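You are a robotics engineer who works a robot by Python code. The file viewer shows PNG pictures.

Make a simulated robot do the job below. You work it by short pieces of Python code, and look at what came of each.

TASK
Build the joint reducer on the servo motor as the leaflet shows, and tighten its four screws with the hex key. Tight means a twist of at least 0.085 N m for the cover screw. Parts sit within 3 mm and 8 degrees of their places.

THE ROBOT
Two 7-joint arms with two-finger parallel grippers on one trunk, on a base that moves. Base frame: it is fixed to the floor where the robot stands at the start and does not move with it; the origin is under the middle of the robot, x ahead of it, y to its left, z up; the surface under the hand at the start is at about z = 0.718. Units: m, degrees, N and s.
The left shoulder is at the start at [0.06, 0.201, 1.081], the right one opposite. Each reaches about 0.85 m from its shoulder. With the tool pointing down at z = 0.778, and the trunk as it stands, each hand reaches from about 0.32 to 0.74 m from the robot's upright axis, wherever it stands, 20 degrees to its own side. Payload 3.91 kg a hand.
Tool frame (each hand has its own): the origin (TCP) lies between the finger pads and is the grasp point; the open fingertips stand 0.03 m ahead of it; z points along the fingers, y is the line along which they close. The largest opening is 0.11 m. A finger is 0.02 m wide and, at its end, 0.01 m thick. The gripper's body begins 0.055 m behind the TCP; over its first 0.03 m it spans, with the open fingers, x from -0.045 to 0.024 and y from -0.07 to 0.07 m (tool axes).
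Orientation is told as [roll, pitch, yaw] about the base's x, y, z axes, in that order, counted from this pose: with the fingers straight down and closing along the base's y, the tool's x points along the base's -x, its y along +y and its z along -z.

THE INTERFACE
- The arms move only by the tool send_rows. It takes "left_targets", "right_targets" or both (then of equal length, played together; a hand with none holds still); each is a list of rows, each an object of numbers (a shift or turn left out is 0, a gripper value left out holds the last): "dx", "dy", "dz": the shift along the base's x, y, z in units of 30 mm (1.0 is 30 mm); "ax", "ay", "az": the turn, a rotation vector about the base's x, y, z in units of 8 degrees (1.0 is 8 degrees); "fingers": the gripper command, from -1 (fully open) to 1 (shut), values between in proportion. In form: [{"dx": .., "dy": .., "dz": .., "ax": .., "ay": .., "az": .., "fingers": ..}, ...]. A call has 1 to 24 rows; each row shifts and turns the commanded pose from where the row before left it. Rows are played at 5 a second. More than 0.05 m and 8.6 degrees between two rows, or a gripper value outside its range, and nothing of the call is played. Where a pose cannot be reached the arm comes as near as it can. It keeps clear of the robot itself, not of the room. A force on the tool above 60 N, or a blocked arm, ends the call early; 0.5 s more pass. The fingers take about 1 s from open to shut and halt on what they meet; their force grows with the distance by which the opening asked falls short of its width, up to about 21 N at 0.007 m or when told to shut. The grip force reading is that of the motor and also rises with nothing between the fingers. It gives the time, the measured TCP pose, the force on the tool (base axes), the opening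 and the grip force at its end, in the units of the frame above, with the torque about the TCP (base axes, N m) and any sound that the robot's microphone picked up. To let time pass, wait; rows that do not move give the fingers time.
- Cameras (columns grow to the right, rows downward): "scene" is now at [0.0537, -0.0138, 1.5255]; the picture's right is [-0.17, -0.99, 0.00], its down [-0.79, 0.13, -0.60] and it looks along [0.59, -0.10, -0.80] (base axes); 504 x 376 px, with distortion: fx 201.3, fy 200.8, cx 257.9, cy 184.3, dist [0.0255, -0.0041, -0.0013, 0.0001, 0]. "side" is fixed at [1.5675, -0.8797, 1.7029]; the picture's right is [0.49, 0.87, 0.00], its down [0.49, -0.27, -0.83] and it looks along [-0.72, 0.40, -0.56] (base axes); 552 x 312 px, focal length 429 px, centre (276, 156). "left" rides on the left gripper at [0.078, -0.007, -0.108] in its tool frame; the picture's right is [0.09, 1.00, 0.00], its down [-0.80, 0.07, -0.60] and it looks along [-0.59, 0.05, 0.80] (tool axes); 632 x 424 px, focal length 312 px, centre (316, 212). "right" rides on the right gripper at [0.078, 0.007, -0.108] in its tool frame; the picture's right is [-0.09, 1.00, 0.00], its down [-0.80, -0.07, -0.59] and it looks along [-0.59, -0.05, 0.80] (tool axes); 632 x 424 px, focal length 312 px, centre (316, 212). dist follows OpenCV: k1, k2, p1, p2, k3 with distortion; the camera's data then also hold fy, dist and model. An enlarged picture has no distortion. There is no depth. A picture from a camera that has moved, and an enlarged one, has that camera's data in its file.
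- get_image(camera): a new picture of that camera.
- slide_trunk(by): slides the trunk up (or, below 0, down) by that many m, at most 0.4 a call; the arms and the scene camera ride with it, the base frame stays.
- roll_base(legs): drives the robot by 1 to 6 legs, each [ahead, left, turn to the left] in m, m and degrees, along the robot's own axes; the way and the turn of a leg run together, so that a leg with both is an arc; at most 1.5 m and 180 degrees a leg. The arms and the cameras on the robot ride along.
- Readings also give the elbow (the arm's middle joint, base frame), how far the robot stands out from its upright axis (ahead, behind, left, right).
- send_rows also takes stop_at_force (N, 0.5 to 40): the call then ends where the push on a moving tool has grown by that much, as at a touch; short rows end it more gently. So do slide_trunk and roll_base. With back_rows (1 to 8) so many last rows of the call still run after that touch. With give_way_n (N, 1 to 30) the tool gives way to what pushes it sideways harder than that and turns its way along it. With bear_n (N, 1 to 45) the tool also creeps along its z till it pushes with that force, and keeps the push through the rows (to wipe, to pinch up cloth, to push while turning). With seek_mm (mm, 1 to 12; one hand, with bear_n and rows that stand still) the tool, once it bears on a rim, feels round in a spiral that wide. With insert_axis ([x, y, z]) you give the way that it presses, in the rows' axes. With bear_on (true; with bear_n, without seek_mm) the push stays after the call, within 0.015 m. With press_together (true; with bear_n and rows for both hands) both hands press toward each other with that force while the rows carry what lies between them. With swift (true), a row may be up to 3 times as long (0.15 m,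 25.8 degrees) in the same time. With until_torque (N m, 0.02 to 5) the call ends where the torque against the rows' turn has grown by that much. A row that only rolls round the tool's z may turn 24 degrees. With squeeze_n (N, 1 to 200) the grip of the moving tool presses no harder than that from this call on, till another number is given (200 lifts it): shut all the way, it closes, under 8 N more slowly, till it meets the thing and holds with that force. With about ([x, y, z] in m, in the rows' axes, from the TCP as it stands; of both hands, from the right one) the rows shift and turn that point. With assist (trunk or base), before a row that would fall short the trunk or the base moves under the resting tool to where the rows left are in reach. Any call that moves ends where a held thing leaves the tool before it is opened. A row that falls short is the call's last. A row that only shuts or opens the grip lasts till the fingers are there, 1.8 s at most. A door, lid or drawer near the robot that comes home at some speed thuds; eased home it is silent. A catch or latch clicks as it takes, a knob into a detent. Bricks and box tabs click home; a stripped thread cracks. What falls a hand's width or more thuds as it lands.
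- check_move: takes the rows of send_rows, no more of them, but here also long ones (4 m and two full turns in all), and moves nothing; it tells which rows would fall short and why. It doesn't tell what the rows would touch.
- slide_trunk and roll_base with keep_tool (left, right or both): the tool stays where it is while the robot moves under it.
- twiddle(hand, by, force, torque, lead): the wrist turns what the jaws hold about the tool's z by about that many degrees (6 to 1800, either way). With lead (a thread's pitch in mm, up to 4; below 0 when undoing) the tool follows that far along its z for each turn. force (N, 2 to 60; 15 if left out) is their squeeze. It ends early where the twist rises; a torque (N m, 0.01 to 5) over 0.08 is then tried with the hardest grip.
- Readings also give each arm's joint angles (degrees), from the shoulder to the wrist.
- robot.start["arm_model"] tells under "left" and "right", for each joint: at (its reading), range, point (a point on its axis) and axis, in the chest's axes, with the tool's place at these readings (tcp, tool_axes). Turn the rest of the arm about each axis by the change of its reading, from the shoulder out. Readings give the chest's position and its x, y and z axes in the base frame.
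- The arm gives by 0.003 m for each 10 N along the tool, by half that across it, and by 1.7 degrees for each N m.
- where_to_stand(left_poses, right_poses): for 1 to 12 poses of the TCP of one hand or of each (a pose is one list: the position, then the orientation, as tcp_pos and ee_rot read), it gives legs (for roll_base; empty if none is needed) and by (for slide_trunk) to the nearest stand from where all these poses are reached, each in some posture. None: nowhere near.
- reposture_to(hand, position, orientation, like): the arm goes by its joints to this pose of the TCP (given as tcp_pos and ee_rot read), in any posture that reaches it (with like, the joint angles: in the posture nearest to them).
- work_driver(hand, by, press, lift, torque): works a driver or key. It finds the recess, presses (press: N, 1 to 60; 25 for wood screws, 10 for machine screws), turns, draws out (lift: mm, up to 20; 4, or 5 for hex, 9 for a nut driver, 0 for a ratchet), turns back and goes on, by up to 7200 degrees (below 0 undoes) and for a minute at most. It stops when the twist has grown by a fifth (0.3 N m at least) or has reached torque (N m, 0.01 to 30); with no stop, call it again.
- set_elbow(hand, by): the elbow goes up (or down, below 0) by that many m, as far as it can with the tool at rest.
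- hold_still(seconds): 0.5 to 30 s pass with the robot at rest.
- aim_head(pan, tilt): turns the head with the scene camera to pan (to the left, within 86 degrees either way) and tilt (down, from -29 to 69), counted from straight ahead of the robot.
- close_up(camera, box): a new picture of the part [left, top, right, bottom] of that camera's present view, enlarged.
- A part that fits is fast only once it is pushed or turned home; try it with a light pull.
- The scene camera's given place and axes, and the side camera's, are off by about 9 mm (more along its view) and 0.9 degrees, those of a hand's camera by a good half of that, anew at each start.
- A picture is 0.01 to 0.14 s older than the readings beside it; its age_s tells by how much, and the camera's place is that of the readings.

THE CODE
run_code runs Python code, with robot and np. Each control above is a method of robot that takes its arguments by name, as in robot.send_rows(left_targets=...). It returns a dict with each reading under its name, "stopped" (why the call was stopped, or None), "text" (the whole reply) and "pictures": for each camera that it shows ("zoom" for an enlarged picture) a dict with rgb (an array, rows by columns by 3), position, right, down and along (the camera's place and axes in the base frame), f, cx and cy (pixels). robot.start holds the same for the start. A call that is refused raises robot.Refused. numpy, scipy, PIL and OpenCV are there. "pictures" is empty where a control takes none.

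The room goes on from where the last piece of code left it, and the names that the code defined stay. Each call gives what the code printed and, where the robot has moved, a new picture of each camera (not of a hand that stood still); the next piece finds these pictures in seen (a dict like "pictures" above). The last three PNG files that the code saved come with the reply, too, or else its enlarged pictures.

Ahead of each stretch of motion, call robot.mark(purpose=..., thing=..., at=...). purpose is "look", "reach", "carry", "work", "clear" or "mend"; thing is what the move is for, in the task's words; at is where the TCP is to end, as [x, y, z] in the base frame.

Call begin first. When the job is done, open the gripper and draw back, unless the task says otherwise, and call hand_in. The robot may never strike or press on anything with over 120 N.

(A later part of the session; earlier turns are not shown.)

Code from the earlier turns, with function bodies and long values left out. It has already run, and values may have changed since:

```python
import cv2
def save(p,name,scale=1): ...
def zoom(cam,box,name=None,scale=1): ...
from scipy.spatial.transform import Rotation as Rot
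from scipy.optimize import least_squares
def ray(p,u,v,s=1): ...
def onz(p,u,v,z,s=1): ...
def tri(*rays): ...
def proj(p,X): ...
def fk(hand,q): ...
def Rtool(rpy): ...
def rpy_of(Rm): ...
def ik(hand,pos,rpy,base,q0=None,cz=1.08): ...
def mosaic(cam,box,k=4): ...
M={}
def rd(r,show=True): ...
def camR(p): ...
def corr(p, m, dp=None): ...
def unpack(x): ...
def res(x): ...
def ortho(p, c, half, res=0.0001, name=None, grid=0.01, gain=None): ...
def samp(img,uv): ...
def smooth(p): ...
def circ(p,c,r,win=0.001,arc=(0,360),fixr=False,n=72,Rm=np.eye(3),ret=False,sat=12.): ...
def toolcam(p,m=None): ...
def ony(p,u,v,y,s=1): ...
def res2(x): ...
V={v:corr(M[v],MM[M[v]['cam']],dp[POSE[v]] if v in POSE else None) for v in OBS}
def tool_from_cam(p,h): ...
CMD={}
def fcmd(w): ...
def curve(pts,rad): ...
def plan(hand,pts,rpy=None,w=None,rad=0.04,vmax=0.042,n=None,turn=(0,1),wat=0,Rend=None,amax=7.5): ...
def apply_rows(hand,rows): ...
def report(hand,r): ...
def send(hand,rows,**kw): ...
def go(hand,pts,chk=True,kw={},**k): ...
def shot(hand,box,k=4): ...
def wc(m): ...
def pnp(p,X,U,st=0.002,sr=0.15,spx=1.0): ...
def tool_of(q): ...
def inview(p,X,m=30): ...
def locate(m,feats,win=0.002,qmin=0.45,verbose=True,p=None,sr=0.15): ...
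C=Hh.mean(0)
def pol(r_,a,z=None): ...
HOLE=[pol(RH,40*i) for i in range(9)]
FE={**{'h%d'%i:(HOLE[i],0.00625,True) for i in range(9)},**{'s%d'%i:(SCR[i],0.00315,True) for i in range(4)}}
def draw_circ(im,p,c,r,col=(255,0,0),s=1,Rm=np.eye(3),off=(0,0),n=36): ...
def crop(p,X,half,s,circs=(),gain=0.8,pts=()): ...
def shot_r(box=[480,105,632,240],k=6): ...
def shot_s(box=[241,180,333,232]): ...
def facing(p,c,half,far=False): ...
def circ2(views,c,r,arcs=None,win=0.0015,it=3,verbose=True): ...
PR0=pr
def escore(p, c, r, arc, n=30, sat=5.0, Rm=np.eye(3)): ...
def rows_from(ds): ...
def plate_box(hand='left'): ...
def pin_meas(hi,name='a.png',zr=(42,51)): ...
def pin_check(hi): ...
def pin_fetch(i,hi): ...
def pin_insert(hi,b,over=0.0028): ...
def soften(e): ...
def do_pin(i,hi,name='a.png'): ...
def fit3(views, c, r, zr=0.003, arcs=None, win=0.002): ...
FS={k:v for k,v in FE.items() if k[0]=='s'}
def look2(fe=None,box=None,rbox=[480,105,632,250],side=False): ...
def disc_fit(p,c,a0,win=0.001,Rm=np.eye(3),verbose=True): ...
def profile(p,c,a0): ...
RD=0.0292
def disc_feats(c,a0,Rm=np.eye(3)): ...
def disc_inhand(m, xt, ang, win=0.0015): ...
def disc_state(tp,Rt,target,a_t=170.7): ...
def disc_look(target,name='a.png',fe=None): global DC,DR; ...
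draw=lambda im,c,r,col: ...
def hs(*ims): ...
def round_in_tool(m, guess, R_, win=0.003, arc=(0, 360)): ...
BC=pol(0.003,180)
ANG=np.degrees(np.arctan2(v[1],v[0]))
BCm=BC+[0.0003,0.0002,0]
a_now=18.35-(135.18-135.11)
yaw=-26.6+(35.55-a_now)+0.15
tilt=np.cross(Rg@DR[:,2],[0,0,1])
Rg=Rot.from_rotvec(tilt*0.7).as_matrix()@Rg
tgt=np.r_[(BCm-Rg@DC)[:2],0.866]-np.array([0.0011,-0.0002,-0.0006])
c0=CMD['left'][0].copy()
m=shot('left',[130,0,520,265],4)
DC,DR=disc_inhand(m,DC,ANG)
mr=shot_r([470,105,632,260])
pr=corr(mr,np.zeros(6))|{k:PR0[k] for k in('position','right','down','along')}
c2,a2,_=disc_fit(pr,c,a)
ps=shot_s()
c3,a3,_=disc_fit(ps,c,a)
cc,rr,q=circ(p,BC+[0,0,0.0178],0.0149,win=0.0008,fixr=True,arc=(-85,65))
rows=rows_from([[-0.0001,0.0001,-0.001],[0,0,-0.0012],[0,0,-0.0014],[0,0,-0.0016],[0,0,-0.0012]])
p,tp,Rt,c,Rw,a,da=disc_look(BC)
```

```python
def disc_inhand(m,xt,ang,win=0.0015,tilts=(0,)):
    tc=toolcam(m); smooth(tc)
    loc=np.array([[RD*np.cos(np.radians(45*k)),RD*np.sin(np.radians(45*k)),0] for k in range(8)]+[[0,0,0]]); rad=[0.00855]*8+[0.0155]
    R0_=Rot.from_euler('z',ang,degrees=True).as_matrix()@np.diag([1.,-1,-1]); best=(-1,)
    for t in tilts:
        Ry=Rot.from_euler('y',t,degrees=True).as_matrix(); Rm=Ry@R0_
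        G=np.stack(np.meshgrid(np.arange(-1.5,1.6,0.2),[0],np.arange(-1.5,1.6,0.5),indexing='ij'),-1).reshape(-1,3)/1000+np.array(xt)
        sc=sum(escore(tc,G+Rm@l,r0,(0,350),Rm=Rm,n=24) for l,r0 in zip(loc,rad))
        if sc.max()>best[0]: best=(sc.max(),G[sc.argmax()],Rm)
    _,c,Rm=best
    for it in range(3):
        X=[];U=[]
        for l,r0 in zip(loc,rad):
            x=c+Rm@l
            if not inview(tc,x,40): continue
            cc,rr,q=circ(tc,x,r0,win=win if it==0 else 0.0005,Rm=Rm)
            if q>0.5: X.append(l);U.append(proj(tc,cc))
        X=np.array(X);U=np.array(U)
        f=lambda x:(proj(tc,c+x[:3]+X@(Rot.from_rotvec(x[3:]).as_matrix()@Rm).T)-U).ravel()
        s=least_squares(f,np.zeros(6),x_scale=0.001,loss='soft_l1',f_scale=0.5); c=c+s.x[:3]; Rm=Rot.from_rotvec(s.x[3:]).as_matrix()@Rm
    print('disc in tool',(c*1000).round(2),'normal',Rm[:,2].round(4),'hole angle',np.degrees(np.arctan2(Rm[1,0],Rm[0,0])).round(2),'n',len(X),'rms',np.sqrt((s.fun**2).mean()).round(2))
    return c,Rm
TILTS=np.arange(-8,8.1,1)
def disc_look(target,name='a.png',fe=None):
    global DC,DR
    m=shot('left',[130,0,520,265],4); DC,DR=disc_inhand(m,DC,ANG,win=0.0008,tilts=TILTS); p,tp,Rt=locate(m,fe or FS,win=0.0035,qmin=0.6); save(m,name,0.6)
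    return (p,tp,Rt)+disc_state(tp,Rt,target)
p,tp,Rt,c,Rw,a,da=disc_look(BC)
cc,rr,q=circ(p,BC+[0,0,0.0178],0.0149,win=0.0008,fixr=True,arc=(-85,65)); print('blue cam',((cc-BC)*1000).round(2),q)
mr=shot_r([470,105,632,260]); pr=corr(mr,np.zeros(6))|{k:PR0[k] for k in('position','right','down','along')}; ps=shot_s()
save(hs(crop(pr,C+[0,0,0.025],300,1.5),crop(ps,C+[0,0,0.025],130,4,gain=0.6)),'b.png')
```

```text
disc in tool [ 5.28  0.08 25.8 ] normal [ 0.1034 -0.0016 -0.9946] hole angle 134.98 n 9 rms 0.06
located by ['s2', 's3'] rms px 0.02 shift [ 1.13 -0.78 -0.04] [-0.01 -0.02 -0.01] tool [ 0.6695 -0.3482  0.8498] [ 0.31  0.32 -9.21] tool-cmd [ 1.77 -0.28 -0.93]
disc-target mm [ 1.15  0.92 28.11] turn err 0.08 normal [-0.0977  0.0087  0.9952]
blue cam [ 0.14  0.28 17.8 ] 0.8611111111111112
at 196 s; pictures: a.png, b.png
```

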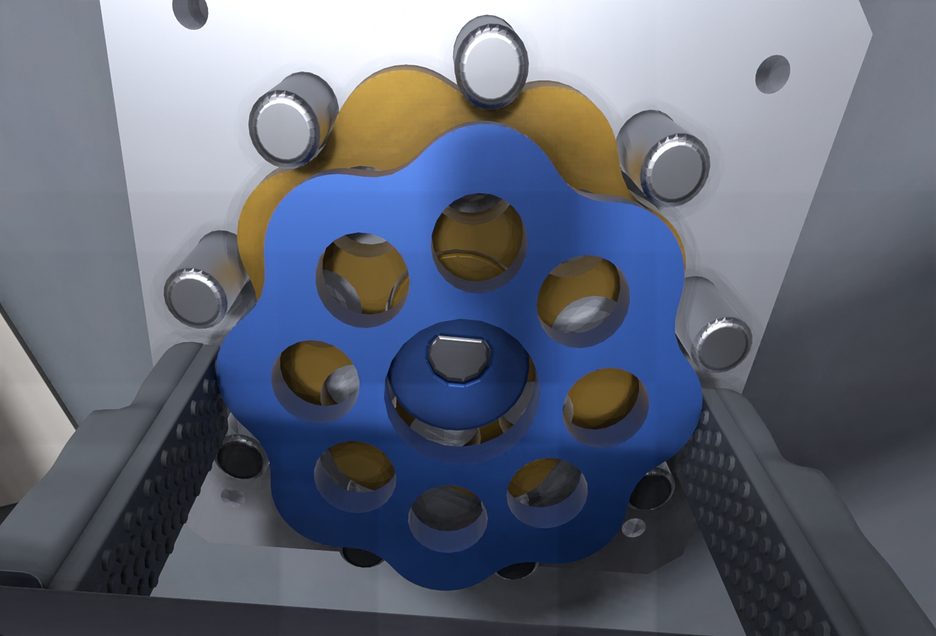

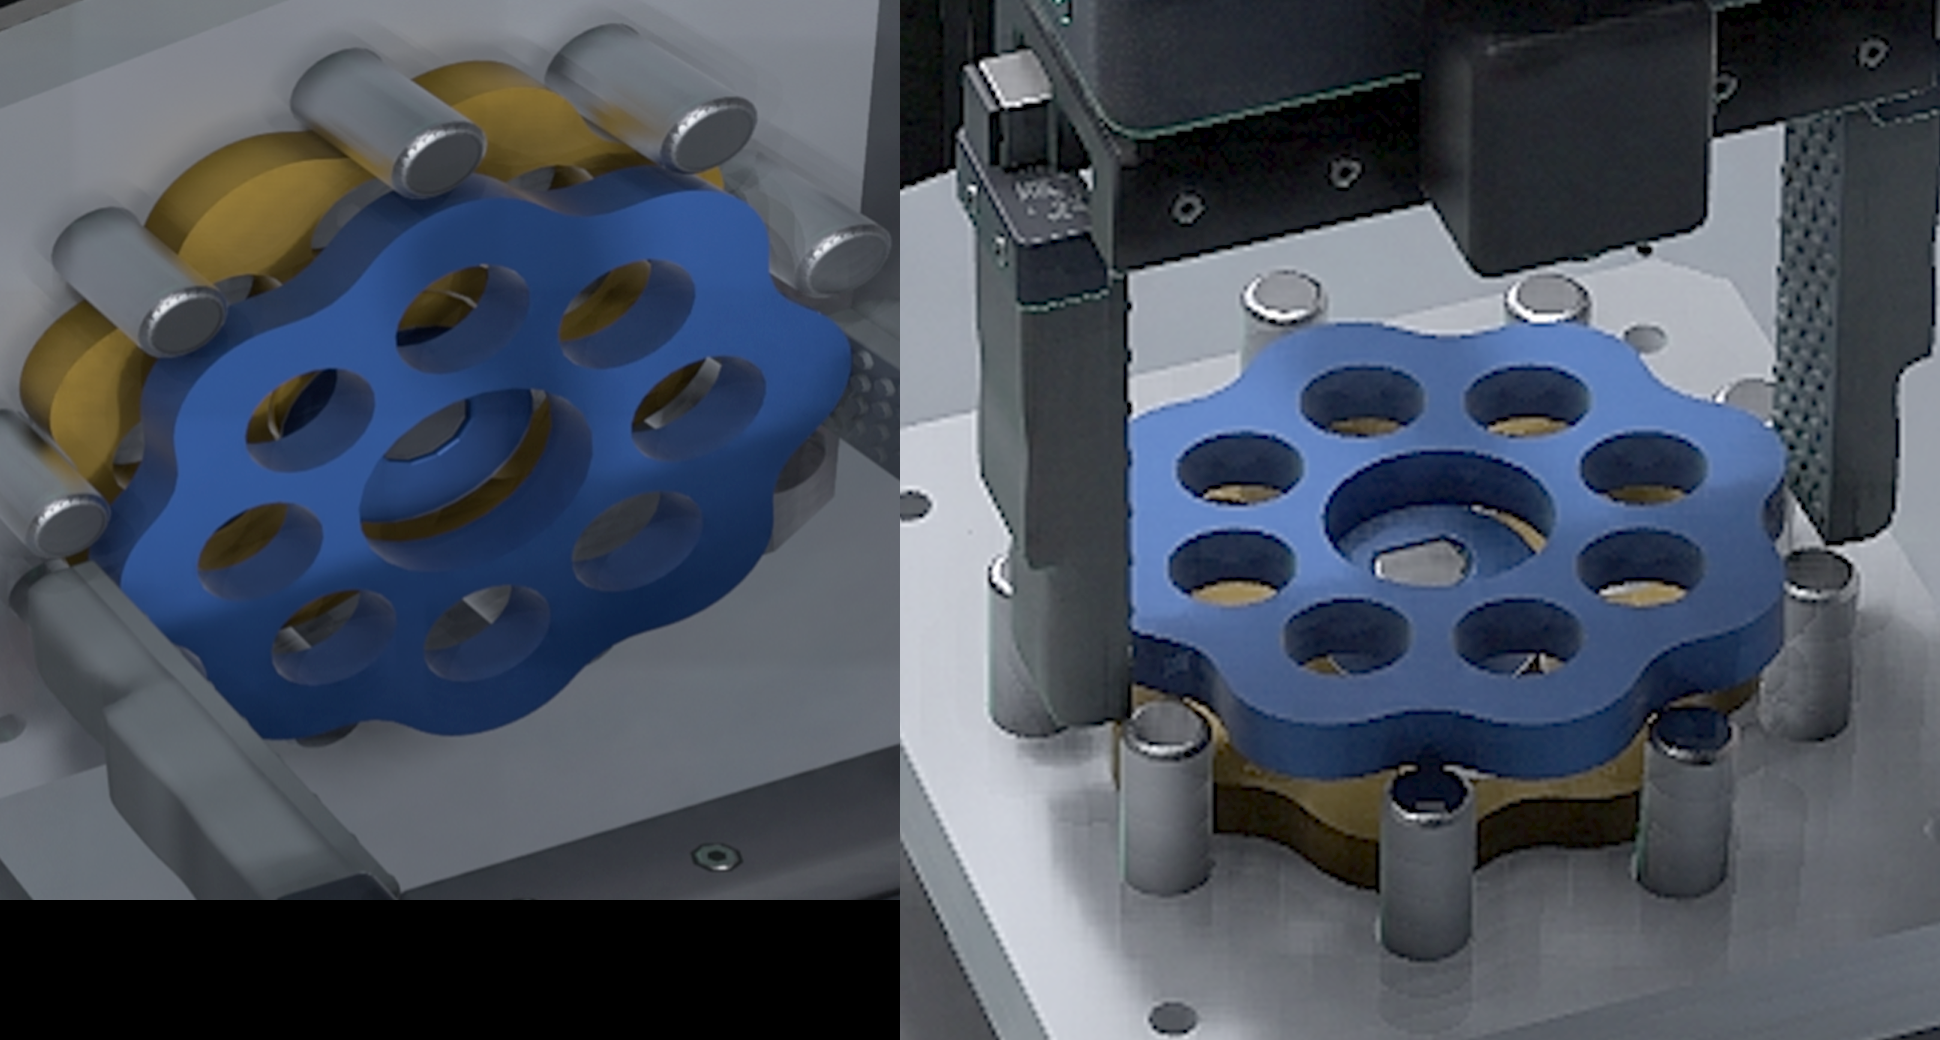

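```python
robot.mark(purpose='mend',thing='blue disc',at=[tp[0]-0.002,tp[1]-0.0005,tp[2]])
r=send('left',rows_from([[-0.0007,-0.0002,0.0002],[-0.0006,-0.0002,0.0]])+[dict(),dict()])
FS['s2']=FE['s2']
def disc_rel(p,c,Rw,ref):
    b=c-Rw[:,2]*0.009; print('bottom centre - cam',((b-ref)*1000).round(2),'tilt',np.degrees(np.arcsin(Rw[:2,2])).round(2)); return b
CAMB=BC+[0.0002,0.0003,0]
p,tp,Rt,c,Rw,a,da=disc_look(BC); b=disc_rel(p,c,Rw,CAMB)
cc,rr,q=circ(p,BC+[0,0,0.0178],0.0149,win=0.0008,fixr=True,arc=(-85,65)); print('blue cam',((cc-BC)*1000).round(2),q)
```

```text
t=196.9 left cmd [ 0.6665 -0.3483  0.8509] tcp-cmd [ 0.4  0.7 -1.8]  rot [0.3, 0.4, -9.1] F [-0.5, 0.2, -0.9] T [0.01, 0.0, -0.02] open 0.0958 21.2 | stopped: None
    ["left joints allow a turn about the tool's z of: [230.0, -170.0]"]
disc in tool [ 5.28  0.08 25.81] normal [ 0.1039 -0.0015 -0.9946] hole angle 134.98 n 9 rms 0.07
located by ['s2', 's3'] rms px 0.05 shift [ 0.28 -0.71  0.35] [-0.01 -0.   -0.03] tool [ 0.6682 -0.348   0.8495] [ 0.29  0.28 -9.2 ] tool-cmd [ 1.69  0.25 -1.4 ]
disc-target mm [-0.22  1.03 27.83] turn err 0.09 normal [-0.0988  0.0095  0.9951]
bottom centre - cam [ 0.47  0.64 18.88] tilt [-5.67  0.54]
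blue cam [ 0.09  0.35 17.8 ] 0.9722222222222222
at 197 s; pictures: scene, side, a.png
```

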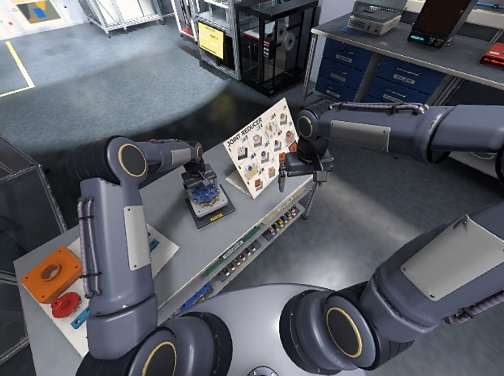

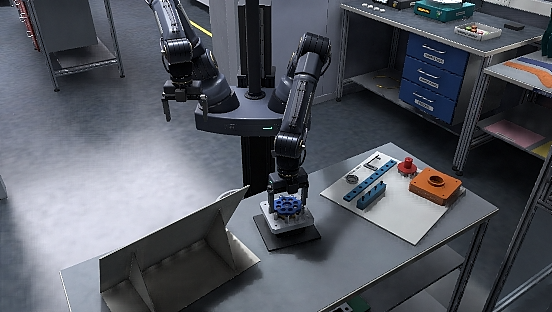

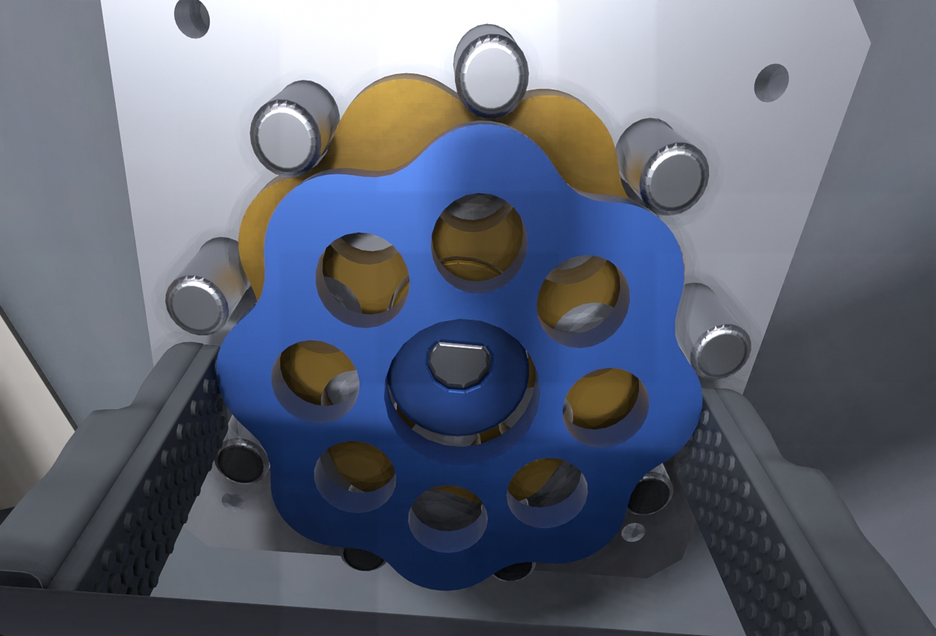

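```python
CAMB=BC+[0.0001,0.00032,0]
r=send('left',rows_from([[-0.0003,-0.0003,0],[-0.0002,-0.0002,-0.0006],[0,0,-0.0009],[0,0,-0.001]])+[dict(),dict()],stop_at_force=6)
p,tp,Rt,c,Rw,a,da=disc_look(BC); b=disc_rel(p,c,Rw,CAMB)
```

```text
t=198.3 left cmd [ 0.666  -0.3488  0.8484] tcp-cmd [-1.4  1.7 -1.6]  rot [0.3, 0.2, -9.1] F [-0.5, 0.5, -1.3] T [0.02, -0.03, -0.01] open 0.0958 21.0 | stopped: None
    ["left joints allow a turn about the tool's z of: [230.0, -170.0]"]
disc in tool [ 5.28  0.08 25.79] normal [ 0.1041 -0.0013 -0.9946] hole angle 134.98 n 9 rms 0.05
located by ['s0', 's2', 's3'] rms px 0.38 shift [ 1.71 -1.51  0.71] [-0.04  0.09 -0.02] tool [ 0.6672 -0.3489  0.8479] [ 0.3   0.32 -9.11] tool-cmd [ 1.26 -0.11 -0.48]
disc-target mm [-1.17  0.18 26.27] turn err 0.17 normal [-0.0984  0.0092  0.9951]
bottom centre - cam [-0.38 -0.22 17.32] tilt [-5.64  0.52]
at 198 s; pictures: scene, side, a.png
```

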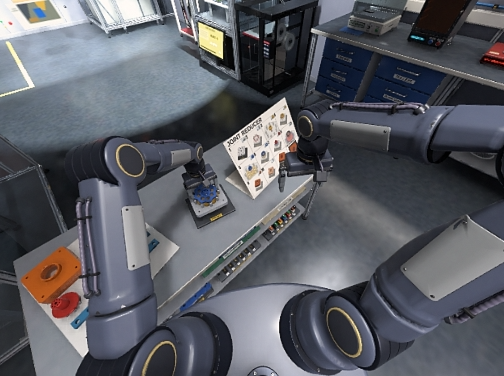

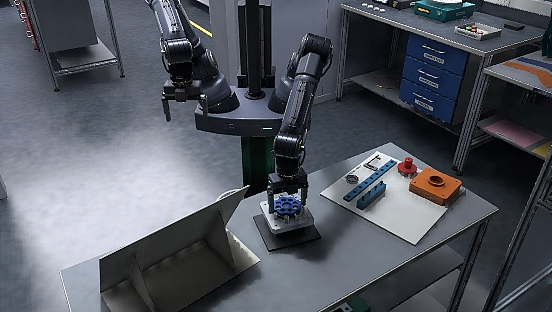

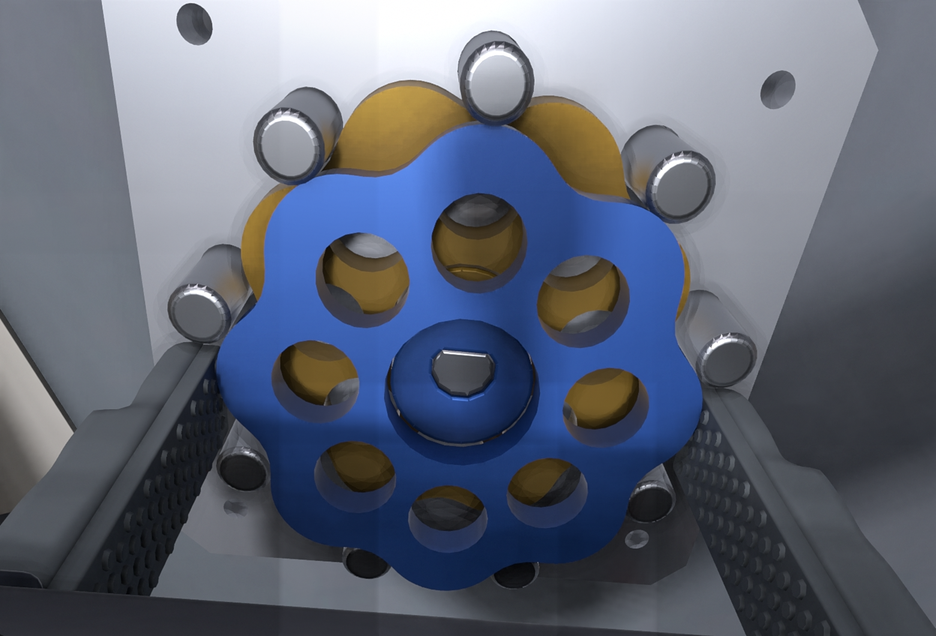

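```python
robot.mark(purpose='work',thing='blue disc',at=[tp[0],tp[1],0.840])
r=send('left',rows_from([[0.0002,0.0001,-0.0006],[0,0,-0.001],[0,0,-0.0012],[0,0,-0.0012]])+[dict(),dict()],stop_at_force=6)
p,tp,Rt,c,Rw,a,da=disc_look(BC); b=disc_rel(p,c,Rw,CAMB)
```

```text
t=199.9 left cmd [ 0.6662 -0.3487  0.8444] tcp-cmd [-2.3  0.7  2. ]  rot [0.3, 0.4, -9.0] F [-1.4, -0.6, 0.0] T [-0.02, -0.03, -0.01] open 0.0958 21.5 | stopped: stopped in row 5 (left hand): the force on the tool changed by as much as was asked; the commanded pose now lies on the row's line, as far along as the tool got
    ["left joints allow a turn about the tool's z of: [230.0, -170.0]", "stopped in row 5 (left hand): the force on the tool changed by as much as was asked; the commanded pose now lies on the row's line, as far along as the tool got"]
disc in tool [ 5.48  0.08 25.79] normal [ 0.1535 -0.0015 -0.9881] hole angle 134.79 n 9 rms 0.04
located by ['s0', 's2', 's3'] rms px 0.35 shift [ 1.53 -0.08  1.35] [-0.01  0.08 -0.07] tool [ 0.667  -0.3488  0.8462] [ 0.3   0.33 -9.11] tool-cmd [ 0.86 -0.07  1.84]
disc-target mm [-1.57  0.35 24.6 ] turn err 0.35 normal [-0.147   0.0169  0.989 ]
bottom centre - cam [-0.34 -0.12 15.7 ] tilt [-8.46  0.97]
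at 200 s; pictures: scene, side, a.png
```

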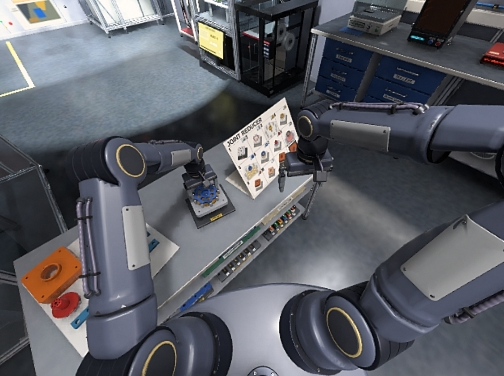

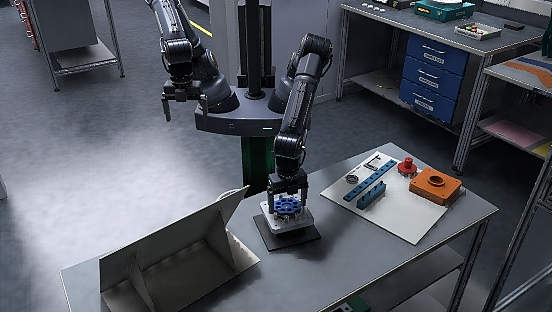

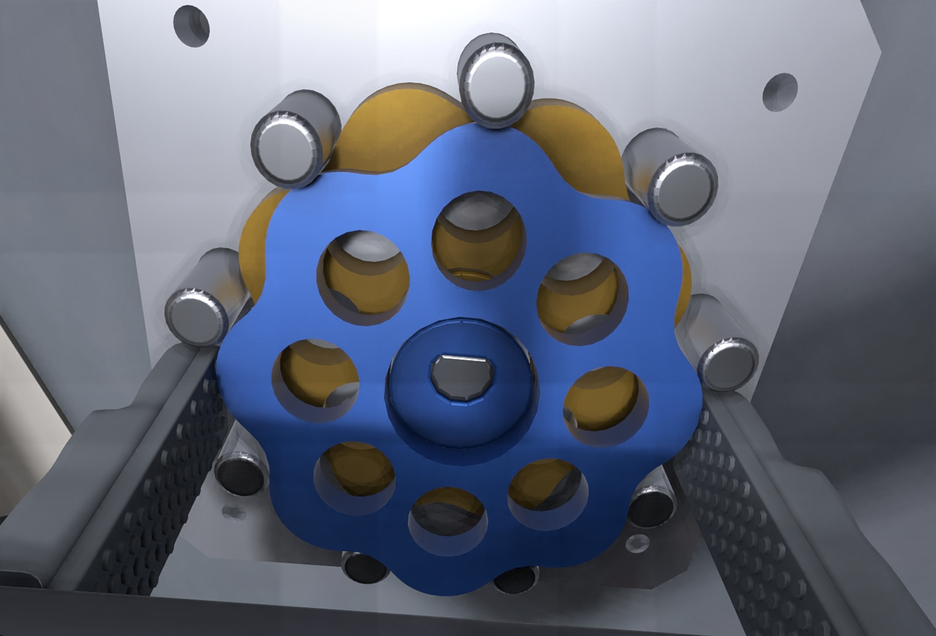

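```python
CMD['left'][0][2]=tp[2]
r=send('left',rows_from([[0.0004,0,0.0002],[0.0002,0,0],[0,0,-0.0007],[0,0,-0.0008]])+[dict(),dict()],stop_at_force=8)
TILTS=np.arange(-11,11.1,1)
p,tp,Rt,c,Rw,a,da=disc_look(BC); b=disc_rel(p,c,Rw,CAMB)
```

```text
t=201.2 left cmd [ 0.6668 -0.3487  0.8449] tcp-cmd [-1.   1.5 -0.4]  rot [0.3, 0.4, -9.0] F [0.9, -0.5, -2.2] T [0.02, 0.06, 0.03] open 0.0959 21.2 | stopped: None
    ["left joints allow a turn about the tool's z of: [230.0, -170.0]"]
disc in tool [ 5.41  0.08 25.81] normal [ 0.1354 -0.0013 -0.9908] hole angle 134.88 n 9 rms 0.07
located by ['s0', 's2', 's3'] rms px 0.23 shift [ 2.11 -1.22 -0.55] [-0.03  0.05 -0.02] tool [ 0.6682 -0.349   0.8453] [ 0.29  0.47 -9.1 ] tool-cmd [ 1.38 -0.27  0.32]
disc-target mm [-0.44  0.14 23.61] turn err 0.26 normal [-0.1268  0.0138  0.9918]
bottom centre - cam [ 0.6  -0.3  14.68] tilt [-7.28  0.79]
at 201 s; pictures: scene, side, a.png
```

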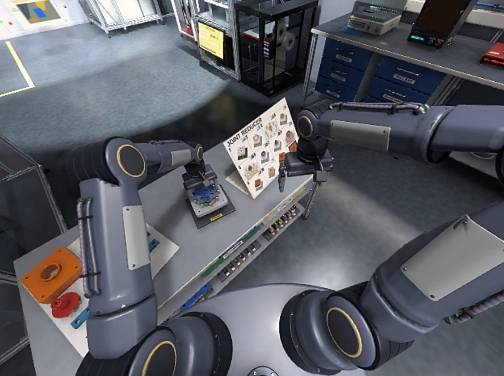

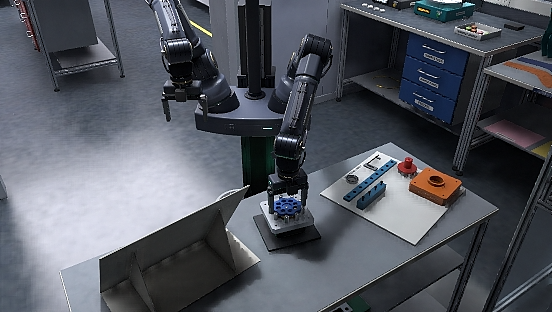

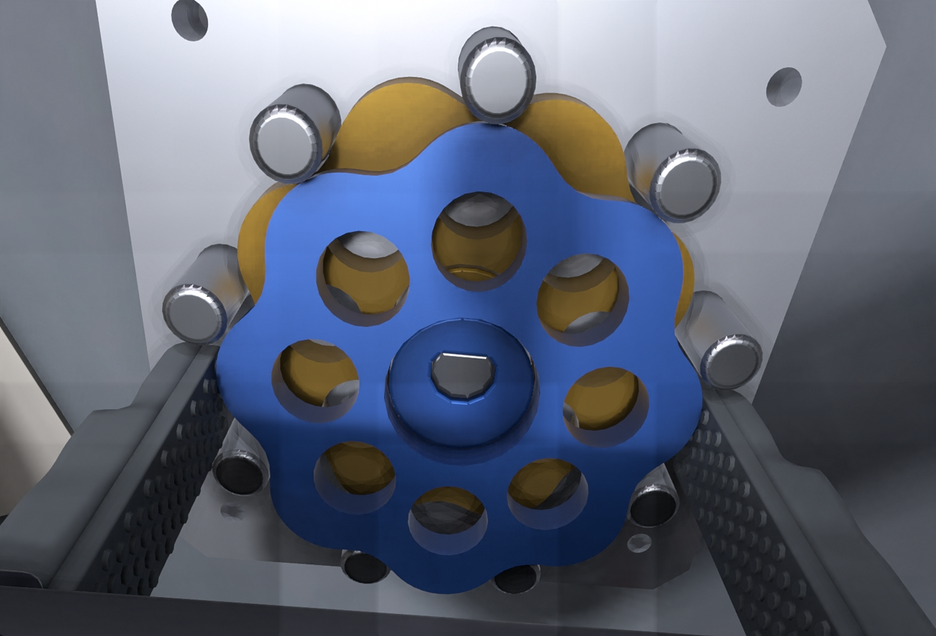

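```python
r=send('left',rows_from([[-0.0001,0.0001,-0.001],[0,0,-0.0015],[0,0,-0.0015],[0,0,-0.0015],[0,0,-0.0014],[0,0,-0.001]])+[dict(),dict()],stop_at_force=12)
p,tp,Rt,c,Rw,a,da=disc_look(BC); b=disc_rel(p,c,Rw,CAMB)
```

```text
t=203.1 left cmd [ 0.6667 -0.3486  0.837 ] tcp-cmd [-0.7  0.6  1.6]  rot [-0.1, 0.3, -9.1] F [1.5, 1.6, 3.9] T [-0.21, 0.02, 0.03] open 0.0958 21.3 | stopped: None
    ["left joints allow a turn about the tool's z of: [230.0, -170.0]"]
disc in tool [ 4.99  0.09 25.85] normal [ 0.0096 -0.0014 -1.    ] hole angle 135.24 n 9 rms 0.07
located by ['s1', 's2', 's3'] rms px 0.13 shift [ 1.97 -2.23  0.63] [-0.05 -0.01 -0.01] tool [ 0.6688 -0.3487  0.8392] [-0.14  0.28 -9.11] tool-cmd [ 2.15 -0.06  2.19]
disc-target mm [ 0.71  0.18 17.52] turn err -0.05 normal [-0.0045  0.0018  1.    ]
bottom centre - cam [ 0.65 -0.16  8.52] tilt [-0.26  0.1 ]
at 203 s; pictures: scene, left, side, a.png
```

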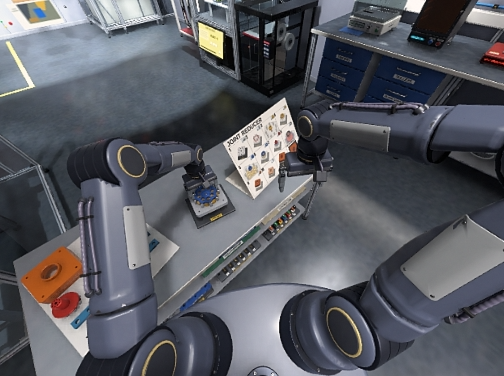

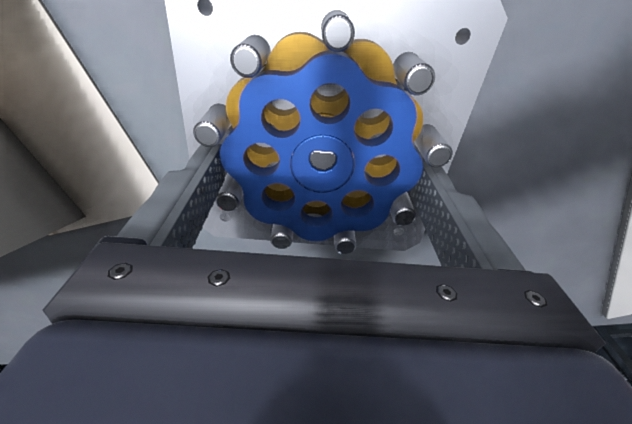

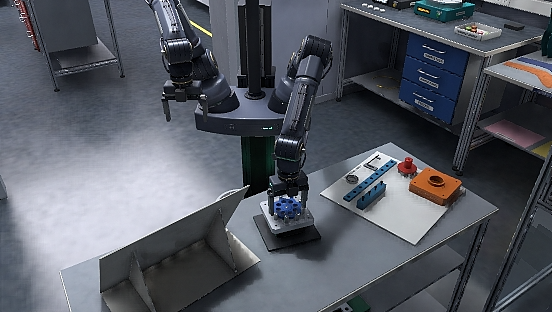

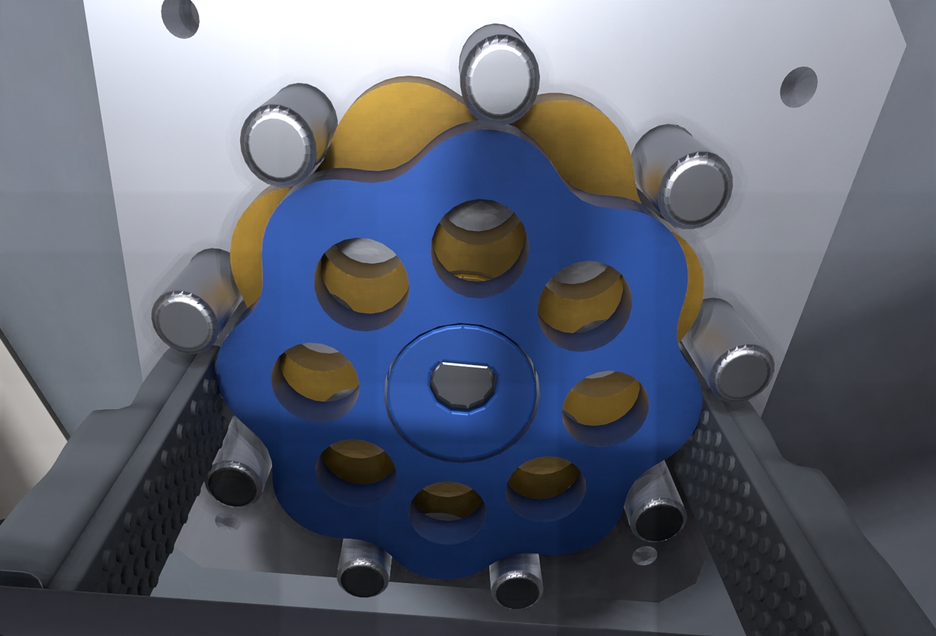

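```python
pL=V['Lyc2']; pK=V['Lyc']
rc=np.array([0.6178,0.2190,0.751])
for pp in (pK,pL):
    c1,r1,q1=circ(pp,rc,0.037,win=0.002); print('flange',c1,r1*2,q1)
rf=circ2([pK,pL,V['R0'],V['SD0']],rc,0.0369,win=0.0015)
print('flange top',rf)
ims=[]
for pp in (pK,pL):
    o=ortho(pp,np.r_[rf[:2],0.7275],0.05,0.0001,grid=0.01,gain=0.7)
    for k in range(8):
        a=np.radians(18.3+45*k); cv2.circle(o,(int(500-np.sin(a)*291.5),int(500-np.cos(a)*291.5)),50,(0,255,0),1)
    ims.append(o)
save(hs(*ims)[:,:1999],'a.png')
```

```text
flange [0.617  0.2186 0.751 ] 0.07385741294194371 0.4583333333333333
flange [0.6168 0.2183 0.751 ] 0.07357436479536555 0.4861111111111111
circ2 [0.6172 0.219  0.7506] miss mm [0.27 0.31 0.46 0.45] [0.53, 0.5, 0.78, 0.58]
flange top [0.6172 0.219  0.7506]
at 203 s; pictures: a.png
```

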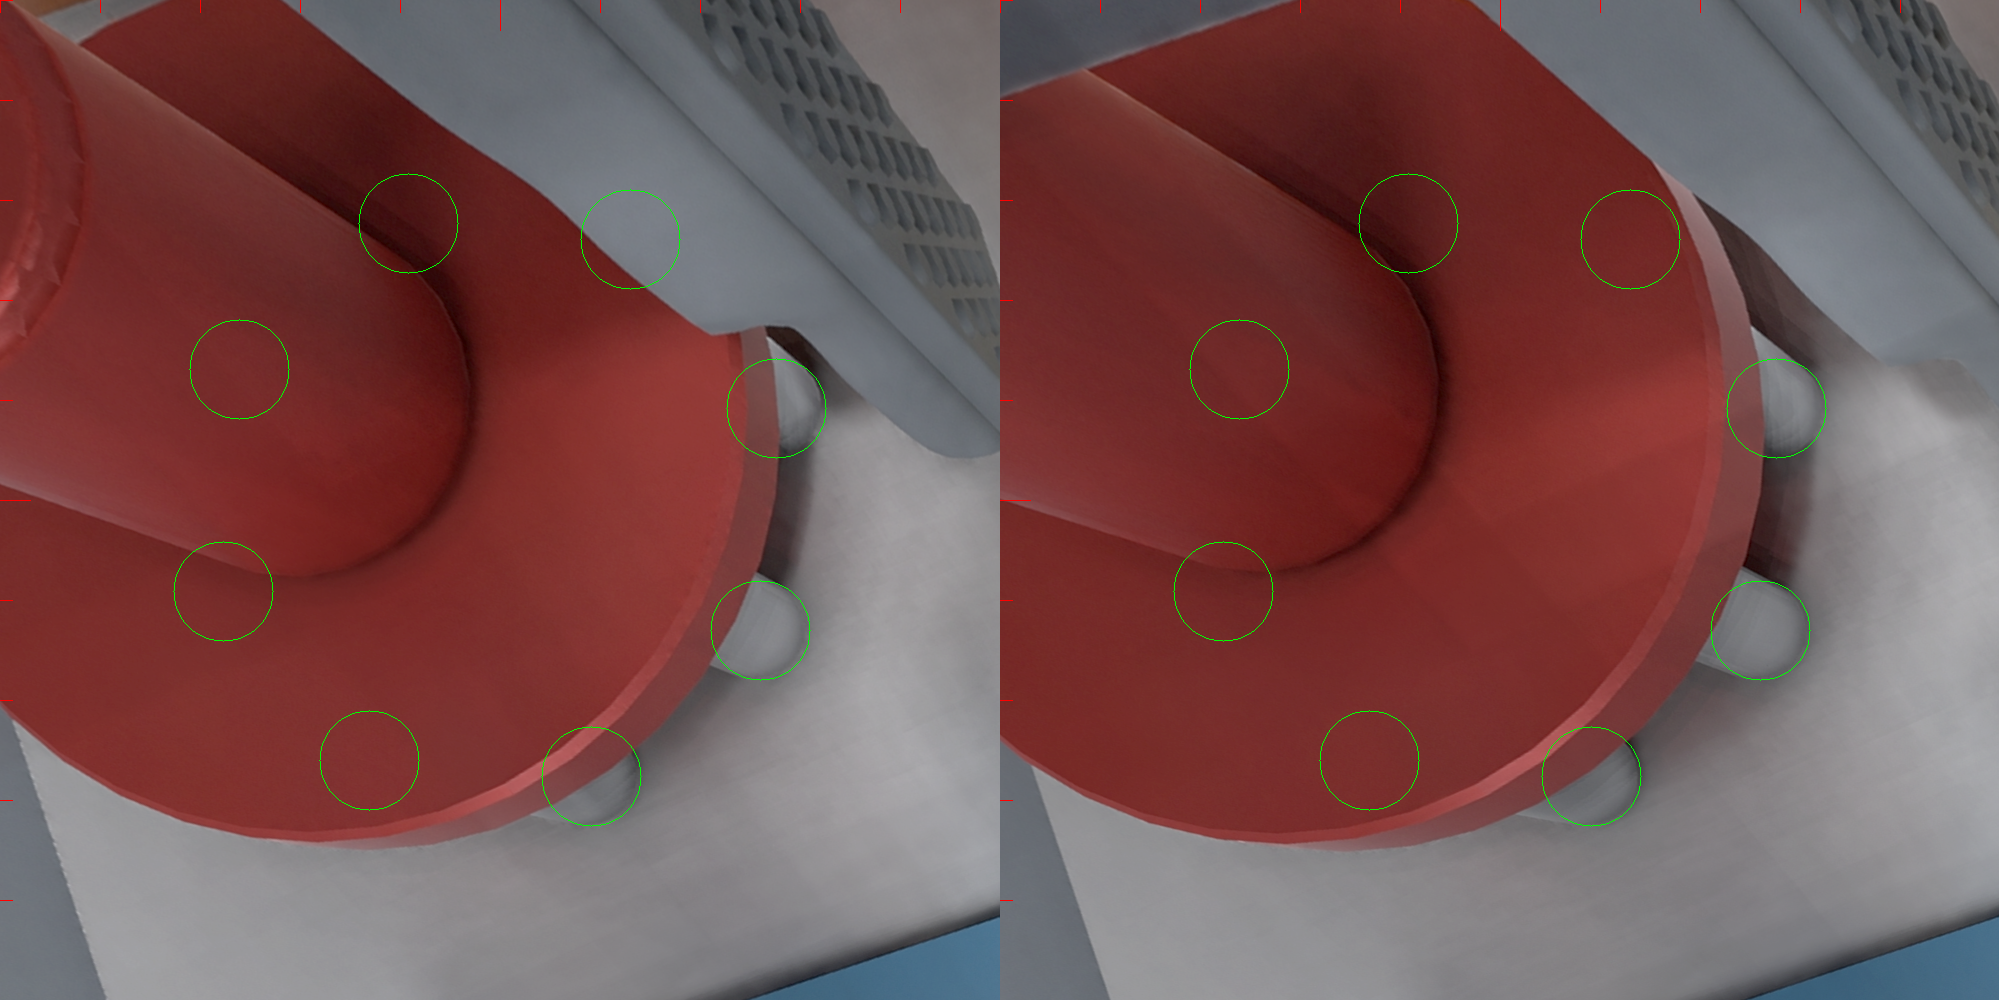

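```python
r=send('left',rows_from([[-0.0003,0,0.0009],[-0.0004,0,0.0006]])+[dict(),dict()])
p,tp,Rt,c,Rw,a,da=disc_look(BC); b=disc_rel(p,c,Rw,CAMB)
```

```text
t=203.9 left cmd [ 0.666  -0.3486  0.8385] tcp-cmd [-0.8  0.2  0.5]  rot [0.0, 0.2, -9.0] F [3.4, -1.4, 0.2] T [-0.13, -0.06, 0.04] open 0.0958 21.4 | stopped: None
    ["left joints allow a turn about the tool's z of: [230.0, -170.0]"]
disc in tool [ 4.96  0.08 25.77] normal [ 0.0081 -0.0002 -1.    ] hole angle 135.22 n 9 rms 0.08
located by ['s0', 's1', 's2', 's3'] rms px 0.33 shift [ 1.07 -1.31  0.49] [0.04 0.12 0.  ] tool [ 0.6676 -0.3487  0.8394] [ 0.02  0.25 -9.01] tool-cmd [ 1.67 -0.09  0.81]
disc-target mm [-0.43  0.2  17.71] turn err 0.07 normal [-0.0037 -0.      1.    ]
bottom centre - cam [-0.5  -0.12  8.71] tilt [-0.21 -0.  ]
at 204 s; pictures: scene, side, a.png
```

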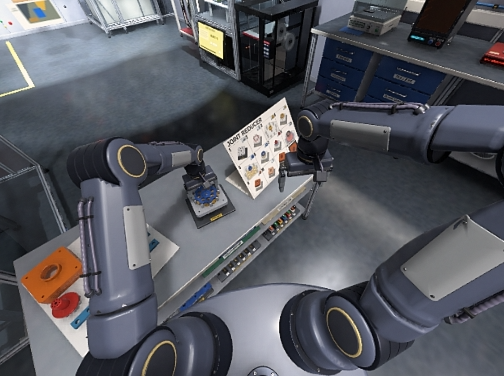

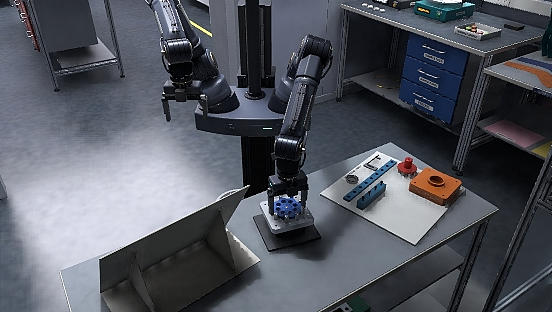

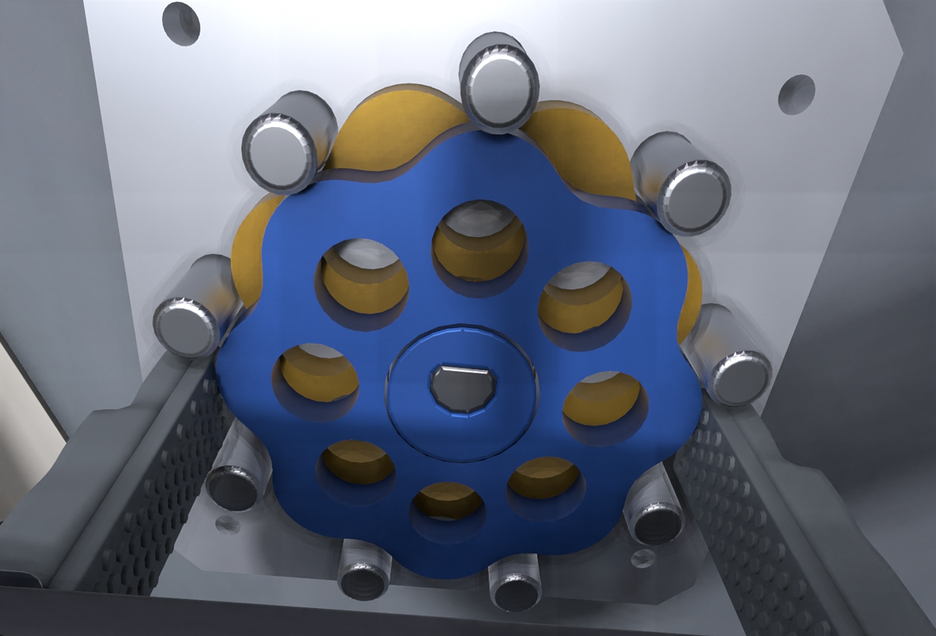

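```python
def go_with_first(first,pts,**k):
    sv=[CMD['left'][0].copy(),CMD['left'][1].copy()]; apply_rows('left',first); c1=CMD['left'][0].copy()
    pts=[np.array([c1[0] if q[0] is None else q[0],c1[1] if q[1] is None else q[1],q[2]]) for q in pts]
    rows=plan('left',pts,**k); CMD['left']=sv; return first+rows
c0=CMD['left'][0].copy()
robot.mark(purpose='clear',thing='blue disc',at=[c0[0],c0[1],0.88])
send('left',[dict(fingers=-1.0)])
sh=CMD['left'][1]@np.array([-0.0025,0,0])
want=np.r_[rf[:2],0.806]; tgt=want-np.array([0.0003,0.001,-0.0005])
robot.mark(purpose='reach',thing='red carrier',at=[want[0],want[1],0.791])
first=rows_from([sh*0.7+[0,0,0.003],sh*0.3+[0,0,0.007],[0,0,0.012]])
rows=go_with_first(first,[[None,None,0.895],[tgt[0],tgt[1],0.89],tgt],rad=[0.025,0.05,0],vmax=0.049,rpy=(0,0,18.3),w=0.046,wat=0.2,turn=(0.15,0.85))
print(len(rows),robot.check_move(left_targets=rows[:24])['text'])
r=send('left',rows)
m=shot('left',[60,0,560,265],4); M['Lrc']=m; save(m,'a.png',0.7)
```

```text
t=204.7 left cmd [ 0.666  -0.3486  0.8385] tcp-cmd [-2.7  1.3 -0.3]  rot [0.1, 0.3, -9.0] F [0.9, -0.7, 0.8] T [0.03, 0.01, 0.0] open 0.1102 0.0 | stopped: None
    ["left joints allow a turn about the tool's z of: [230.0, -170.0]"]
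25 every row is in reach
t=208.5 left cmd [ 0.6451 -0.0923  0.8927] tcp-cmd [-0.9  2.2  1.5]  rot [0.0, 0.3, 1.7] F [0.2, 0.1, 0.3] T [0.01, -0.02, -0.02] open 0.0461 0.0 | stopped: None
    ["left joints allow a turn about the tool's z of: [230.0, -210.0]"]
t=211.4 left cmd [0.6169 0.218  0.8065] tcp-cmd [-3.1  1.2 -0.4]  rot [0.4, 0.1, 17.7] F [0.4, 0.1, 0.0] T [-0.03, 0.02, -0.02] open 0.0461 0.0 | stopped: None
    ["left joints allow a turn about the tool's z of: [200.0, -230.0]"]
at 211 s; pictures: scene, left, side, a.png
```

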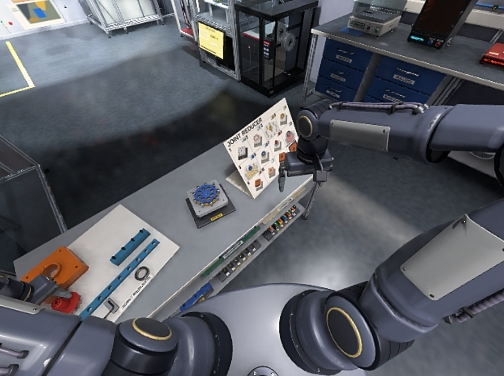

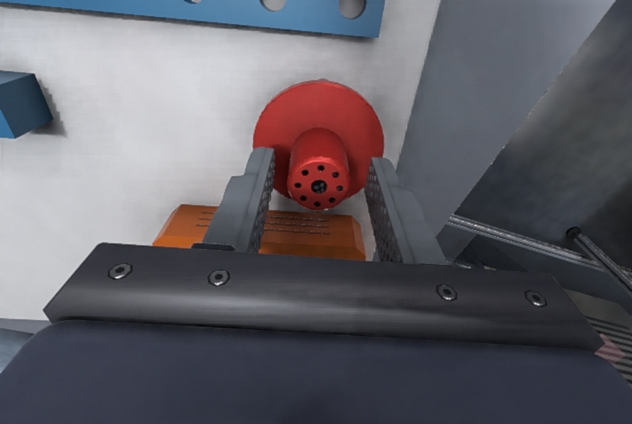

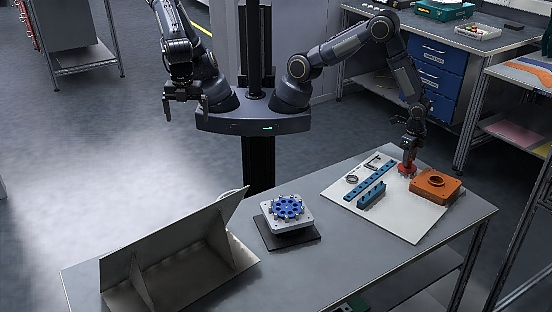

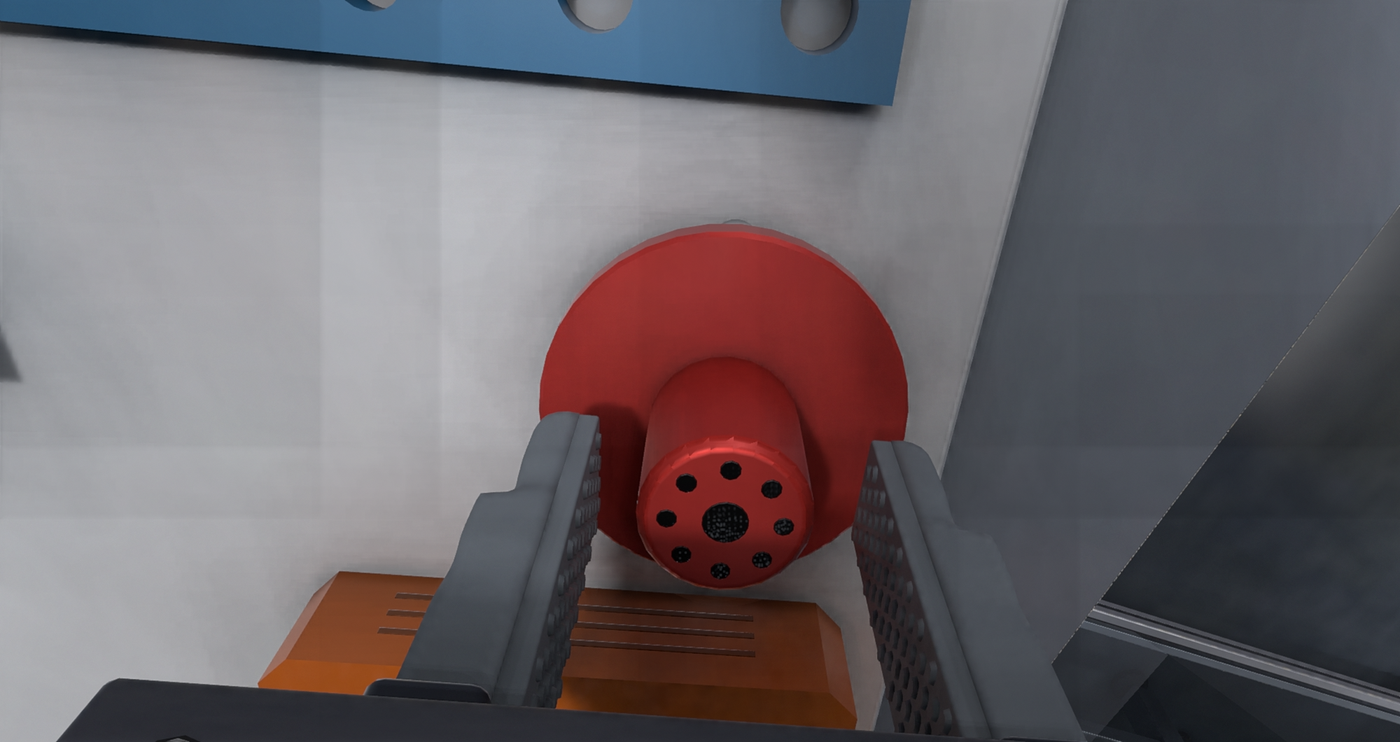

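```python
m6=shot('left',[245,70,395,220],6)
tc=toolcam(m6); pc,Rc=tool_from_cam(m6,'left'); Rm=Rc.T
cT=np.array([0,0,pc[2]-0.7888])
c1,r1,q1=circ(tc,cT,0.004,win=0.003,Rm=Rm); print('centre mark',c1*1000,r1*2000,q1)
pts=[]
for k in range(8):
    a=np.radians(18.3+45*k); cc,rr,q=circ(tc,c1+Rm@np.array([np.cos(a),np.sin(a),0])*0.010,0.0018,win=0.0008,Rm=Rm); d=Rc@(cc-c1); pts.append(d); print(round(np.hypot(*d[:2])*1000,2),round((np.degrees(np.arctan2(d[1],d[0]))-45*k)%360,1),round(rr*2000,2),round(q,2),end=' | ')
c2,r2,q2=circ(tc,c1+Rm@[0,0,-0.0382],0.0368,win=0.002,Rm=Rm,arc=(100,290)); print('\nflange',c2*1000,r2*2000,q2)
c3,r3,q3=circ(tc,c1+Rm@[0,0,-0.0382],0.015,win=0.002,Rm=Rm,arc=(120,280)); print('shaft foot',c3*1000,r3*2000,q3)
ps=shot_s(); mr=shot_r(); pr=corr(mr,np.zeros(6))|{k:PR0[k] for k in('position','right','down','along')}
for i in range(9):
    t_=circ2([pr,ps],HOLE[i]+[0,0,0.0243],0.0048,win=0.001,verbose=False); print(i,((t_-HOLE[i])*1000).round(1),end='; ')
print(); c4,a4,_=disc_fit(pr,BC+[0,0,0.0178],35.7); c5,a5,_=disc_fit(ps,BC+[0,0,0.0178],35.7); print((c4-BC)*1000,(c5-BC)*1000)
save(hs(m6['rgb'],crop(pr,C+[0,0,0.012],350,1.2)),'a.png')
```

```text
centre mark [-2.0439 -0.8439 17.7406] 7.997761485422018 0.9722222222222222
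10.0 18.2 3.48 0.89 | 9.97 18.1 3.49 0.99 | 9.95 18.2 3.49 1.0 | 9.97 18.2 3.48 0.94 | 9.98 18.1 3.48 0.97 | 9.96 18.0 3.47 0.94 | 9.94 18.2 3.48 0.93 | 9.98 18.4 3.49 0.9 | 
flange [-2.085  -1.138  55.9395] 74.66767474599735 0.8472222222222222
shaft foot [-3.2721 -0.977  55.939 ] 30.57283789637336 0.4444444444444444
0 [ 0.1 -0.6 23.8]; 1 [ 0.2 -0.7 23.8]; 2 [ 0.3 -0.8 23.8]; 3 [-0.3 -0.9 24.1]; 4 [ 0.2 -0.6 24.1]; 5 [ 0.3 -0.7 23.9]; 6 [-0.3 -0.6 24.4]; 7 [ 0.3  0.3 23.9]; 8 [ 0.3 -0.  24. ]; 
disc centre [ 0.6626 -0.3485  0.8137] bore 29.5 0.81 hole circle 29.18 angle 35.82 n [0 1 2 3 4 5 6 7] rms 0.016
disc centre [ 0.6621 -0.3476  0.8137] bore 30.56 0.6 hole circle 29.18 angle 35.74 n [0 1 2 3 4 5 6 7] rms 0.035
[-0.5015 -0.4625 17.8   ] [-1.0068  0.3755 17.8   ]
at 211 s; pictures: a.png
```

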